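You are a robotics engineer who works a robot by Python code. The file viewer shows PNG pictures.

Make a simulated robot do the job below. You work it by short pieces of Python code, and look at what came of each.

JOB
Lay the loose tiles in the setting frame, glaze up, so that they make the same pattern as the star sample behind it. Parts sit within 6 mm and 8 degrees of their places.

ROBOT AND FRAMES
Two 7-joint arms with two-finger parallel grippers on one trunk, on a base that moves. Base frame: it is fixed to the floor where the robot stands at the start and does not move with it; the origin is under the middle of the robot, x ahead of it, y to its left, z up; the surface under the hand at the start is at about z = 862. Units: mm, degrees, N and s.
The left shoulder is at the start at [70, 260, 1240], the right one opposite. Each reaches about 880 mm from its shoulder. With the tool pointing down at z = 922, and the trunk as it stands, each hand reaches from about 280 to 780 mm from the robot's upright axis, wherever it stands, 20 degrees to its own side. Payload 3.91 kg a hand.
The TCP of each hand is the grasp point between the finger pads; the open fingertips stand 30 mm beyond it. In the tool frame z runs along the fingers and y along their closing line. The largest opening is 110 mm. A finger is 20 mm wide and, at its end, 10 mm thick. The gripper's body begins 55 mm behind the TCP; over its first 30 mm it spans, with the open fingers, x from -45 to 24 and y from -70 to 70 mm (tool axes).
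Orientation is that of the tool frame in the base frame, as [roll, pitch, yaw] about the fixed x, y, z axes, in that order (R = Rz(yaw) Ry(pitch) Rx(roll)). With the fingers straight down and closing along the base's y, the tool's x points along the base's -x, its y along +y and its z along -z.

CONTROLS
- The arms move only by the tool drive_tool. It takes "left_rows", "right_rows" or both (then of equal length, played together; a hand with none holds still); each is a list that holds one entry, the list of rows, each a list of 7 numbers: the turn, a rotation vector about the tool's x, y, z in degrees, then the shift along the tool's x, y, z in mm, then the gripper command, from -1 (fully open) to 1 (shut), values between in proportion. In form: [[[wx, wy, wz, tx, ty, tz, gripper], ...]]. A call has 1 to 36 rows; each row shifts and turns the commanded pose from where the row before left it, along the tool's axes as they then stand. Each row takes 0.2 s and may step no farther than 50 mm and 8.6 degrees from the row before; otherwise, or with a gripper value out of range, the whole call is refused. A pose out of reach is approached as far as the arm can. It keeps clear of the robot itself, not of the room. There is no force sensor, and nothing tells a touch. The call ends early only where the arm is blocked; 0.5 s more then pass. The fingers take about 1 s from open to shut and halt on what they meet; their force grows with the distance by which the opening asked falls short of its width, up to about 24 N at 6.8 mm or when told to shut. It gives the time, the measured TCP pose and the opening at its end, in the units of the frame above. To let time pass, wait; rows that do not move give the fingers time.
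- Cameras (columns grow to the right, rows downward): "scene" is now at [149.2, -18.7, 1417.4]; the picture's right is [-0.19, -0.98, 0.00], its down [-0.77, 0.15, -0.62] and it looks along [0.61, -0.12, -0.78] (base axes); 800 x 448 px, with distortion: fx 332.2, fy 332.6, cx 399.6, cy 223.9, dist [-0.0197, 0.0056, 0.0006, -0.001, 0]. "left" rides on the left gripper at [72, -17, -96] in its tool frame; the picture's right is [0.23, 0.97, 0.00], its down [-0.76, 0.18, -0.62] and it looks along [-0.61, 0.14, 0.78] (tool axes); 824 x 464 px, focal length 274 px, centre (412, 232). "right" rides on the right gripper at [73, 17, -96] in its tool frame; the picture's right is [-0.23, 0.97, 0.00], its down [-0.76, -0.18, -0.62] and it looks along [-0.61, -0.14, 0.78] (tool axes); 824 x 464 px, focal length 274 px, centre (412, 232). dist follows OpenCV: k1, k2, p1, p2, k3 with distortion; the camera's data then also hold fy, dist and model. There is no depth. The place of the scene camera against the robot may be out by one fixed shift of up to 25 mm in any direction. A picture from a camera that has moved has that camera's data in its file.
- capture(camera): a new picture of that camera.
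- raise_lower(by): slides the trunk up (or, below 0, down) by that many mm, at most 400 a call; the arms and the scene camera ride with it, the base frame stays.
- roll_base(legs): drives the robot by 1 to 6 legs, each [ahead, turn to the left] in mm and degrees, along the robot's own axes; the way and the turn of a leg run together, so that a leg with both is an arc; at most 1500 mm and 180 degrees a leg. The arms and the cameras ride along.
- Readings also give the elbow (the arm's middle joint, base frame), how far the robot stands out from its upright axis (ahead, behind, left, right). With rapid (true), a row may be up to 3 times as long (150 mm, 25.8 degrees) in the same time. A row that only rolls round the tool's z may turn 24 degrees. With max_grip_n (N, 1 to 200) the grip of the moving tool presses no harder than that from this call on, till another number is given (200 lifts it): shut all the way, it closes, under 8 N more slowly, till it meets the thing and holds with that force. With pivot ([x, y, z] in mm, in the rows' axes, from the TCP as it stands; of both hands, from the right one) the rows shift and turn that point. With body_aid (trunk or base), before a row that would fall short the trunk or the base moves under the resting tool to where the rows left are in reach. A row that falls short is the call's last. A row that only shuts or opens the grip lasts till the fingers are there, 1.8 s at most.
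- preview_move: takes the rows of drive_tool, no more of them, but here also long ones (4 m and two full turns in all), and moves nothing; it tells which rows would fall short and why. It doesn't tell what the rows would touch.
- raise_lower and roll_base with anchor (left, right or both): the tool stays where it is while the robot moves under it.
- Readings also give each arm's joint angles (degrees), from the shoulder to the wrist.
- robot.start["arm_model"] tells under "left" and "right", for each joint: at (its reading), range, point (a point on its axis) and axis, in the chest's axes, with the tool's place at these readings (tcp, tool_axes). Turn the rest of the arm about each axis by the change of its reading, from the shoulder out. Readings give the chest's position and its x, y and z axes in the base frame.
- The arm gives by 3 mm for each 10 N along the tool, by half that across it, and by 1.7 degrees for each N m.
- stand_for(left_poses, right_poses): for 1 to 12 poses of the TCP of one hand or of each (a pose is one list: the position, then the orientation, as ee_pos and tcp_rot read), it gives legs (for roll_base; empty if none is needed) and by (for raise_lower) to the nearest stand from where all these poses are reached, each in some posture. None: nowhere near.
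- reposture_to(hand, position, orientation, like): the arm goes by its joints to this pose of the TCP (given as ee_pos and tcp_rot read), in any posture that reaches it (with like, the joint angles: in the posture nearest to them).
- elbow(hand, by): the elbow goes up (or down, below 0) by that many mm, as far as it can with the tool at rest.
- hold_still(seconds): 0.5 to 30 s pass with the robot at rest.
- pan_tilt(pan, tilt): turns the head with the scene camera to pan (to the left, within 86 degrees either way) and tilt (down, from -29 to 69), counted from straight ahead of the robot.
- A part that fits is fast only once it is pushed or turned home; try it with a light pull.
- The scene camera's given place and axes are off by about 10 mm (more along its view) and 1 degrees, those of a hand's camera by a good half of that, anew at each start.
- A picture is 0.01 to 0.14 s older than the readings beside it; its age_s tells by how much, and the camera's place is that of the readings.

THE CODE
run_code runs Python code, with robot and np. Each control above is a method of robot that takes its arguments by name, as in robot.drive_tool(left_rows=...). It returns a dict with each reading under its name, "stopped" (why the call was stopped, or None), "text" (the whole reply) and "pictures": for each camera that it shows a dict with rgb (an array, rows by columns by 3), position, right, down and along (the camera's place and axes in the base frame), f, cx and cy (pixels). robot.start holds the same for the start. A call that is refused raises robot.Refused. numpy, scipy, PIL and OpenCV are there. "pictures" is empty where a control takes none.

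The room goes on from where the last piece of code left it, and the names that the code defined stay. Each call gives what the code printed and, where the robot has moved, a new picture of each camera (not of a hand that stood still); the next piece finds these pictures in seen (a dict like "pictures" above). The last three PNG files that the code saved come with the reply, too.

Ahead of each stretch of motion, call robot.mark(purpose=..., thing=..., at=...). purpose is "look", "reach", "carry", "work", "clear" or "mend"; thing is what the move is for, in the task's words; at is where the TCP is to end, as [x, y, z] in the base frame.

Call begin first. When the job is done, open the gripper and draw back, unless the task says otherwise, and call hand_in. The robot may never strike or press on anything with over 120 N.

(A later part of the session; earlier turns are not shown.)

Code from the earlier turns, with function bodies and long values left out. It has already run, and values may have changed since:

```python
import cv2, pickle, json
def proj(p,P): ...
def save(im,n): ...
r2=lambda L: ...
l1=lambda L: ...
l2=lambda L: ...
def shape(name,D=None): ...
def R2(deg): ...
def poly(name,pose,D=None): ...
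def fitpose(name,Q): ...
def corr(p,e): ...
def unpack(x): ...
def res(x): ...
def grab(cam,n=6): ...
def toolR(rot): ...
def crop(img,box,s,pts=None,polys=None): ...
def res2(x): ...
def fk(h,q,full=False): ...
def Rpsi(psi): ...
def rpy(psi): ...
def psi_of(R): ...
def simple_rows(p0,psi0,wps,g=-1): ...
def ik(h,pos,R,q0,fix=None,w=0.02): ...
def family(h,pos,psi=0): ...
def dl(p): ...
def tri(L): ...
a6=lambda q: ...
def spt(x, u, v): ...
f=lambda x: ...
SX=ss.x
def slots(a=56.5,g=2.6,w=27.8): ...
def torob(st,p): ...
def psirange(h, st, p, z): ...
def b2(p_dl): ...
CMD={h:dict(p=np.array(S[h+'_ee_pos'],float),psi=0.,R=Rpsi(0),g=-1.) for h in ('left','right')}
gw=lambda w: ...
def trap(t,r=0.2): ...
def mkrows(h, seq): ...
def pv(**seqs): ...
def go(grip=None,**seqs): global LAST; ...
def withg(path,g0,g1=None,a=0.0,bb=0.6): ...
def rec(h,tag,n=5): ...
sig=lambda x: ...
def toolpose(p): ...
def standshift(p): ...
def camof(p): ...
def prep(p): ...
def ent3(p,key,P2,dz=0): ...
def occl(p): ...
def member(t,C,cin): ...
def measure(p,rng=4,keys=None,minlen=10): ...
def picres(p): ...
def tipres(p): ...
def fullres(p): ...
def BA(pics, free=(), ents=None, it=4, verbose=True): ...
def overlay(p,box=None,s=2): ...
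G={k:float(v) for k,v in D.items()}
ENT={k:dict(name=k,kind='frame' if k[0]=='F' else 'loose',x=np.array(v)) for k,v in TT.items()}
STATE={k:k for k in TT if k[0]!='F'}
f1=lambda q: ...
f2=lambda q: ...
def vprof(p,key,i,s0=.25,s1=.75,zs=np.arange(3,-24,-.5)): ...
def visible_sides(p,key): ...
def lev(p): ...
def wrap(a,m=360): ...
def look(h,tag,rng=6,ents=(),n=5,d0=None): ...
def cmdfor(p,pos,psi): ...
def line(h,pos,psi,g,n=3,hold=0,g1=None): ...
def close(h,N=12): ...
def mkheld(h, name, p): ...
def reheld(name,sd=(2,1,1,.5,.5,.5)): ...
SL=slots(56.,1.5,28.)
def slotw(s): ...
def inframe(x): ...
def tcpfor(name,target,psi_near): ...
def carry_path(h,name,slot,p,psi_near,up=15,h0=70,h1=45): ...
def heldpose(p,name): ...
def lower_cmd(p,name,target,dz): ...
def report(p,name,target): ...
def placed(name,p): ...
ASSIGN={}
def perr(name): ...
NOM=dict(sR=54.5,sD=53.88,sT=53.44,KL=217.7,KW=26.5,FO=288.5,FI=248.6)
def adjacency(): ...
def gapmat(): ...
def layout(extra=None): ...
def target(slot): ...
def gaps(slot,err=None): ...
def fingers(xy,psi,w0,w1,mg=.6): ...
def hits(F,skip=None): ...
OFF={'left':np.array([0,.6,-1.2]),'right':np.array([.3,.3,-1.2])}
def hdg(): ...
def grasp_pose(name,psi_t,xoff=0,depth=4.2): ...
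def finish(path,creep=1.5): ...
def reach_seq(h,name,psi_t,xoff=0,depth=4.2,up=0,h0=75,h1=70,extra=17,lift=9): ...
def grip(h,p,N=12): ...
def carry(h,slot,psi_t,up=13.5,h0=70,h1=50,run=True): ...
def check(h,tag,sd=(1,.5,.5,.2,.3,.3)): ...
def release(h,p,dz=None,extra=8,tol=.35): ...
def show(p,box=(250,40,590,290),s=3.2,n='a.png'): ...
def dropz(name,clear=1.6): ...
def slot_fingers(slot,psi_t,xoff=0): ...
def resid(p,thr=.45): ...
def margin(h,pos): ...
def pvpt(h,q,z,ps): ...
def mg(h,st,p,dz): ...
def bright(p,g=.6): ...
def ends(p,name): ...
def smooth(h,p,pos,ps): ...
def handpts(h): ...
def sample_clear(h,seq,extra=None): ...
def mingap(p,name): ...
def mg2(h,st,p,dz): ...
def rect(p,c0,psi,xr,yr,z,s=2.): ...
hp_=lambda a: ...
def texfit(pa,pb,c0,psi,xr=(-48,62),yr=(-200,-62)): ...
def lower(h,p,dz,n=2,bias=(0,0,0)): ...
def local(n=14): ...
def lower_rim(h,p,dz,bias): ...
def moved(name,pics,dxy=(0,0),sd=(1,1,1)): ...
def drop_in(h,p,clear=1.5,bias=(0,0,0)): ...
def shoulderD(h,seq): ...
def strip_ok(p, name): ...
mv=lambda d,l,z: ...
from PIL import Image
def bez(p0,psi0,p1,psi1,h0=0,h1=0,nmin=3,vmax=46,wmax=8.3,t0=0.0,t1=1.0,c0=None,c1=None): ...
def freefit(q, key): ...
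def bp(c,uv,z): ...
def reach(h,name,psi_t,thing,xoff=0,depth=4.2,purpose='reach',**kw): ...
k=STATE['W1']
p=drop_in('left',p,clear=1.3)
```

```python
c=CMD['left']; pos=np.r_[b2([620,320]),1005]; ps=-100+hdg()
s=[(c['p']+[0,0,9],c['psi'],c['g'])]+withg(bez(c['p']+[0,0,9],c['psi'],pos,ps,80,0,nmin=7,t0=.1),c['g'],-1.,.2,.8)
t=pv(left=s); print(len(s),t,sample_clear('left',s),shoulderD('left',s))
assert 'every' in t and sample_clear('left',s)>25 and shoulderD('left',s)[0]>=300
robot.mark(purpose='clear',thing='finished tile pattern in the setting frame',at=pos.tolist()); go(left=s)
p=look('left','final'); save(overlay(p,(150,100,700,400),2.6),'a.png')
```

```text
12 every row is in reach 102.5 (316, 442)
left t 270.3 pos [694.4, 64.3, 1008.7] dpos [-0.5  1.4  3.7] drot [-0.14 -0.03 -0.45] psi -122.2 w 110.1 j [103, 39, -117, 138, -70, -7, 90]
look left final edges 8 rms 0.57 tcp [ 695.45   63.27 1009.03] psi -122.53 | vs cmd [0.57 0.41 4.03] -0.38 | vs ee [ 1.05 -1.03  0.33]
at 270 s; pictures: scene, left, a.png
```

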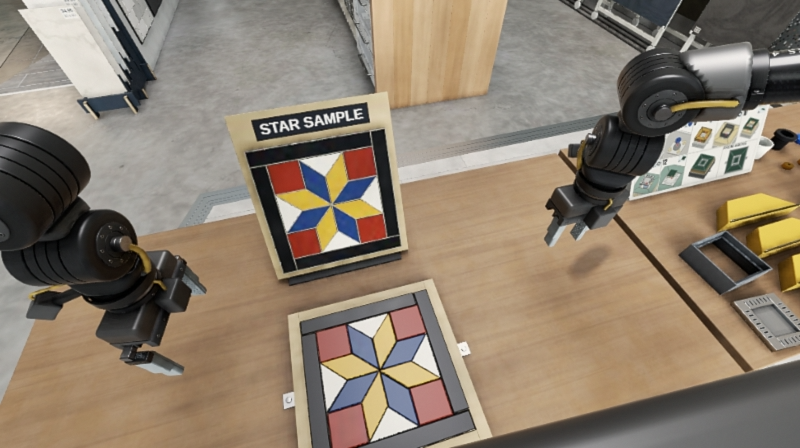

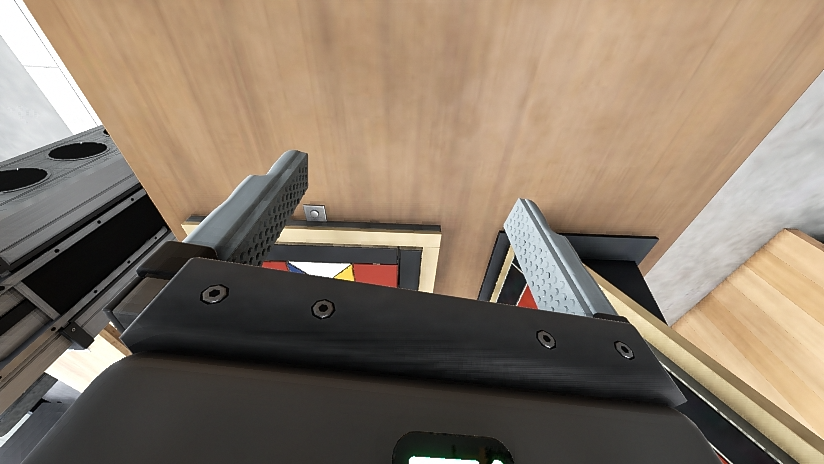

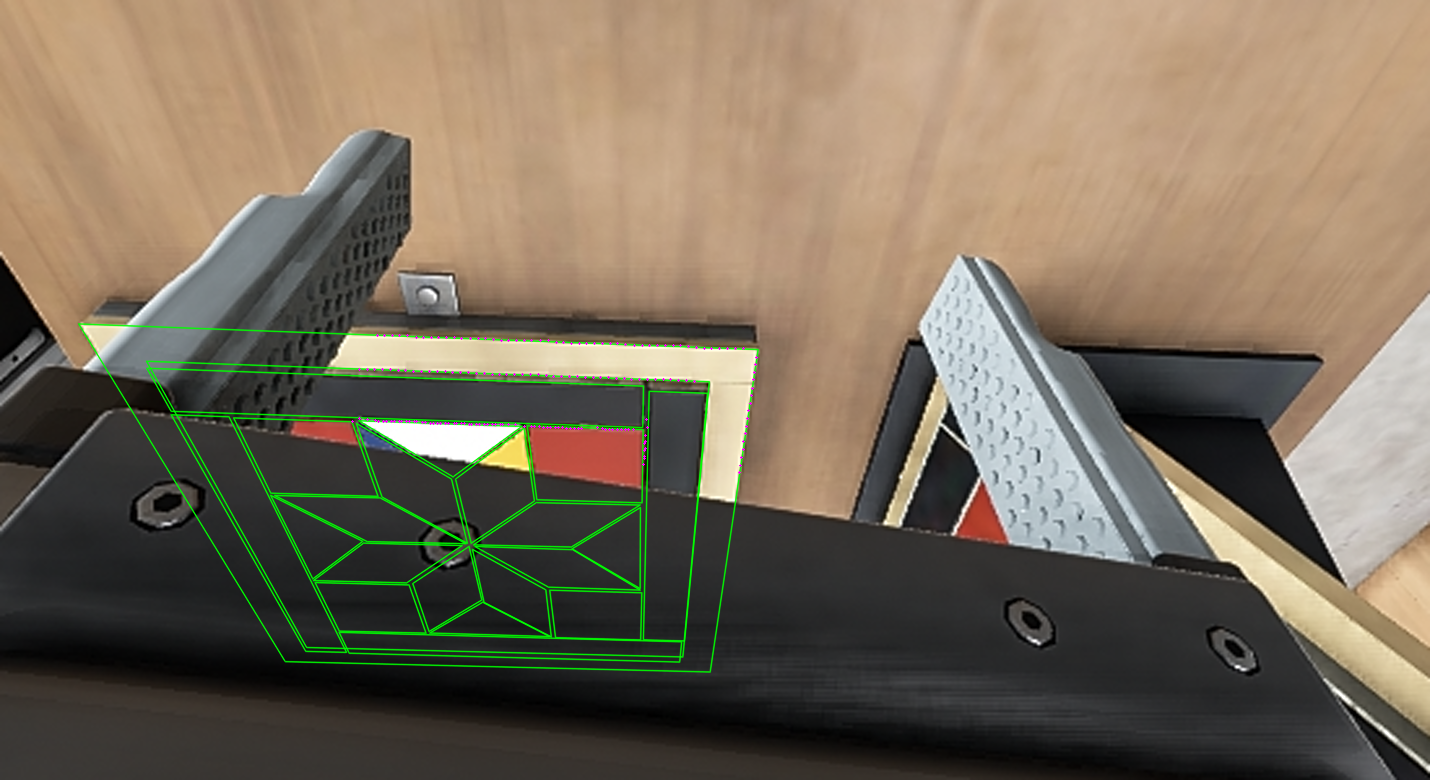

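```python
q=rec('scene','final',10); prep(q); q['sd']=np.array([4,4,4,.4,.4,.4])
for r_ in (5,3,2): measure(q,r_); BA([q],ents=[],it=4,verbose=(r_==2))
local(); c=camof(q)
for n in sorted(ASSIGN,key=ASSIGN.get): e=perr(n); print(ASSIGN[n],n,e,'dist %.1f'%np.hypot(*e[:2]))
N_=720; u=(np.arange(N_)-N_/2+.5)*300/N_; U,V=np.meshgrid(u,u)
fo=ENT['FO']['x']; P=np.c_[np.c_[-V.ravel(),-U.ravel()]@R2(fo[2]).T+fo[:2],np.full(N_*N_,G['zP'])]
def samp(c,P):
    uv=proj(c,P).astype(np.float32); return cv2.remap(np.clip(q['rgb'],0,255).astype(np.uint8),uv[:,0].reshape(N_,N_),uv[:,1].reshape(N_,N_),cv2.INTER_CUBIC)
o=spt(SX,0,0); ux=spt(SX,1,0)-o; uy=spt(SX,0,1)-o; print(dl(ux[:2]),ux[2],dl(uy[:2]),uy[2])
sx=1 if dl(ux[:2])[1]<0 else -1; sy=1 if uy[2]>0 else -1
PS=o+sx*U.ravel()[:,None]*ux-sy*V.ravel()[:,None]*uy
A=samp(c,PS); B=samp(c,P); A2=A.copy(); B2_=B.copy()
for s_ in SL:
    Q=poly(s_,SL[s_],NOM); pp=np.c_[-Q[:,1],-Q[:,0]]*N_/300+N_/2-.5
    for im in (A2,B2_): cv2.polylines(im,[np.round(pp*8).astype(np.int32)],True,(0,255,0),1,cv2.LINE_AA,3)
save(np.hstack([A,B]),'a.png'); save(np.hstack([A2,B2_]),'b.png')
r=robot.capture(camera='right')['pictures']['right']['rgb']; save(np.array(Image.fromarray(r[130:380,0:330]).resize((1320,1000),Image.LANCZOS)),'c.png')
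```

```text
rms px 0.83 n 124 
Bs0 B2 [0.76 0.3  0.71] dist 0.8
Bs2 B3 [ 0.07 -0.11  0.35] dist 0.1
Bs4 B4 [-1.66 -0.11  0.44] dist 1.7
Bs6 B1 [ 0.55 -2.13 -0.45] dist 2.2
Ks0 K1 [ 1.31 -2.06  0.08] dist 2.4
Ks2 K2 [0.2  0.95 0.  ] dist 1.0
Ks4 K4 [-0.51  0.25  0.13] dist 0.6
Ks6 K3 [-0.33 -1.21 -0.24] dist 1.3
Rs1 R2 [0.45 1.13 0.17] dist 1.2
Rs3 R3 [-0.41 -0.36  0.15] dist 0.5
Rs5 R4 [ 0.1  -0.77  0.26] dist 0.8
Rs7 R1 [ 1.36 -2.14 -0.07] dist 2.5
Ws0 W1 [-0.02 -0.38  0.48] dist 0.4
Ws2 W2 [ 0.34  0.47 -0.02] dist 0.6
Ws4 W3 [-0.58  0.55  0.48] dist 0.8
Ws6 W4 [ 0.33 -0.51 -0.44] dist 0.6
Ys1 Y2 [0.64 0.26 0.44] dist 0.7
Ys3 Y3 [ 0.3  -0.05  0.81] dist 0.3
Ys5 Y4 [0.93 0.54 0.1 ] dist 1.1
Ys7 Y1 [ 1.49 -0.53 -0.32] dist 1.6
[ 0.01 -1.  ] 0.0 [0.48 0.  ] 0.8775934883268519
at 270 s; pictures: a.png, b.png, c.png
```

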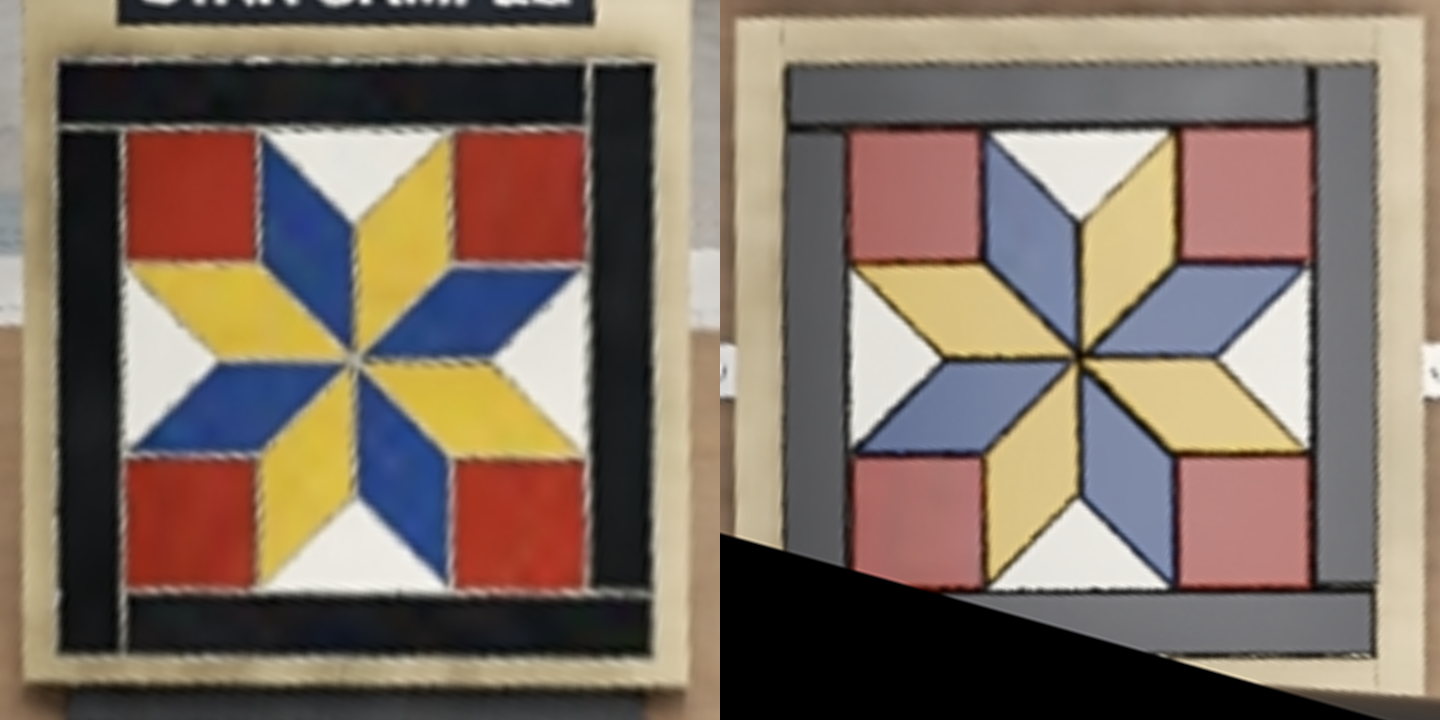

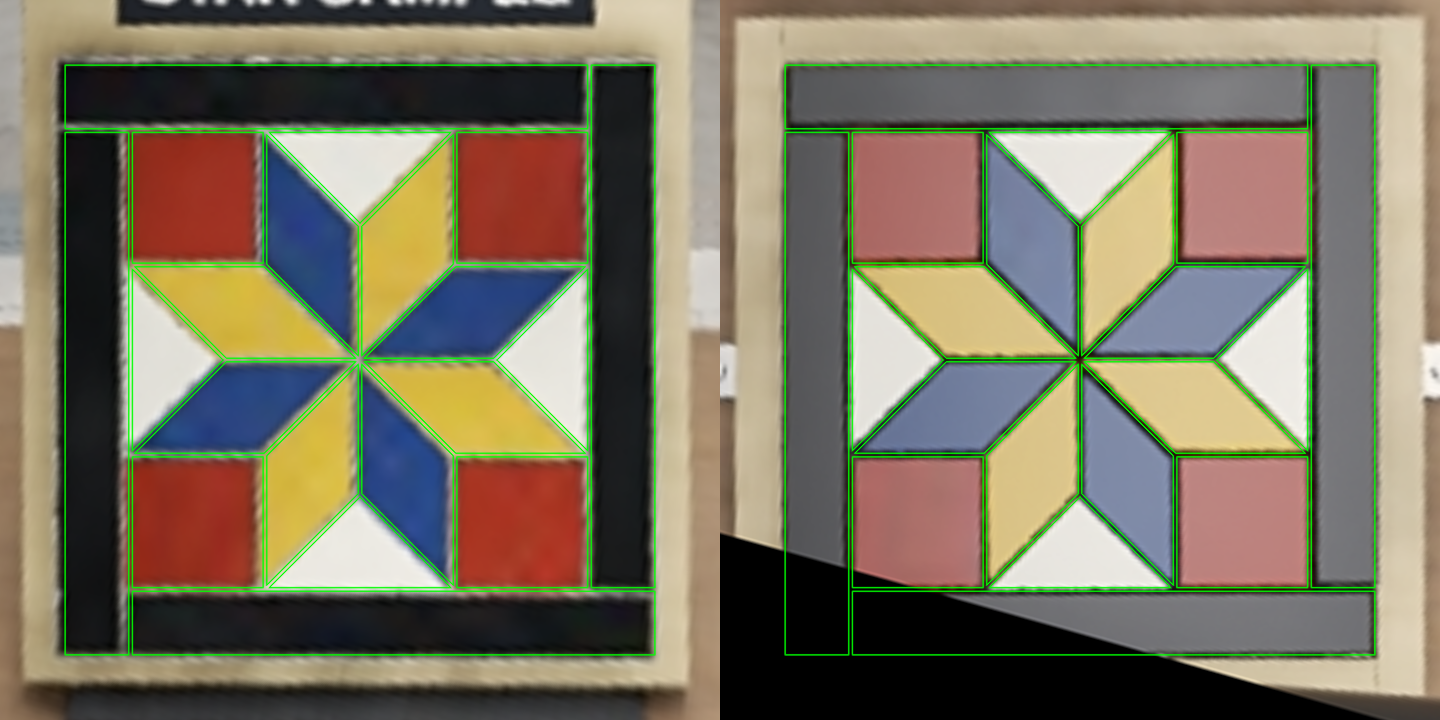

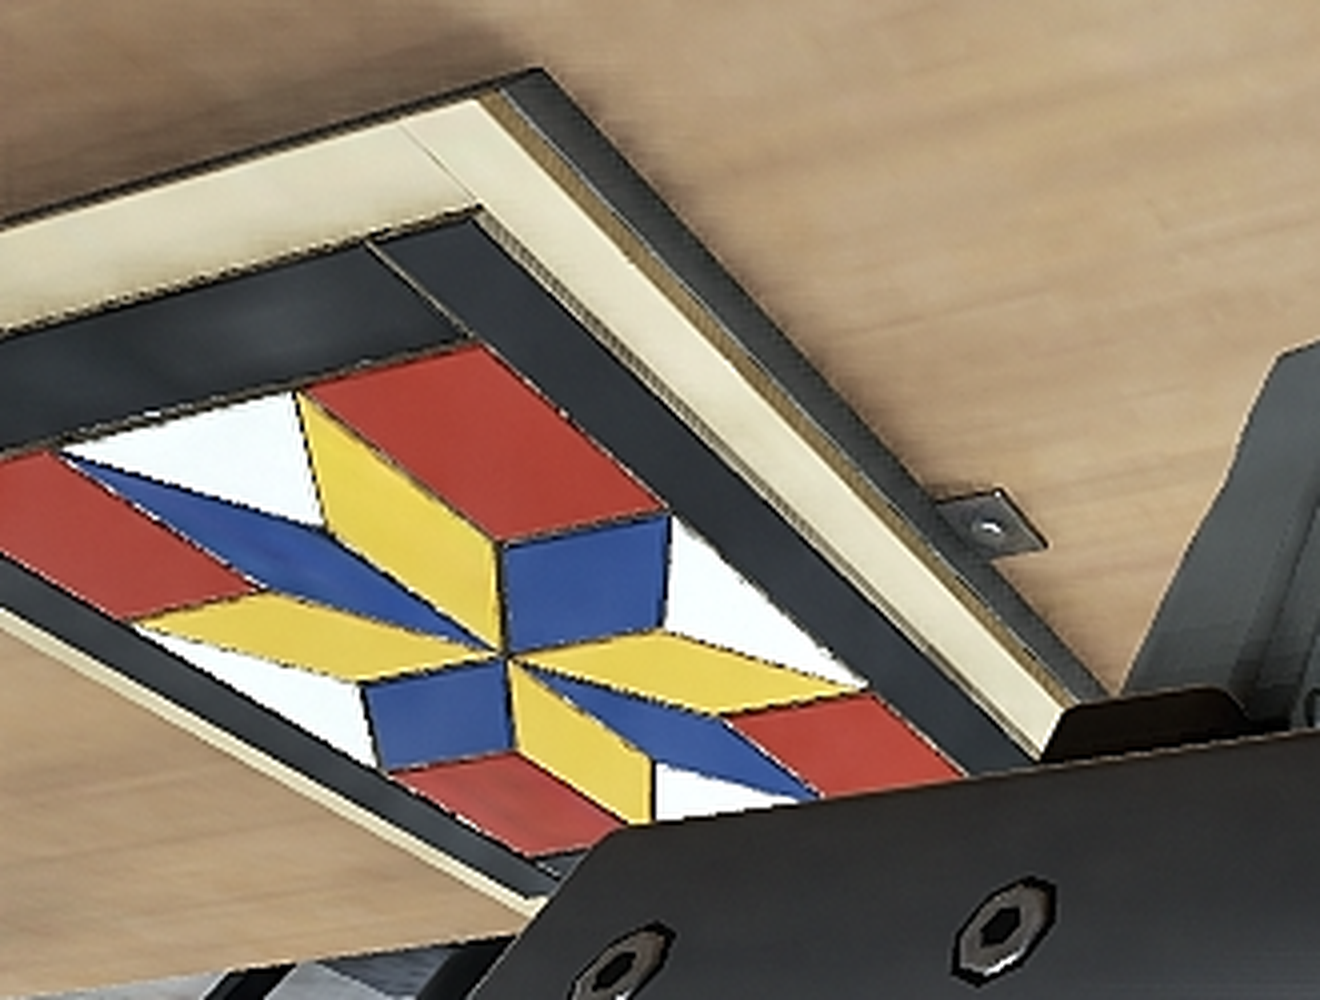

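Request:
hand_in()

```text
Handed in.
```

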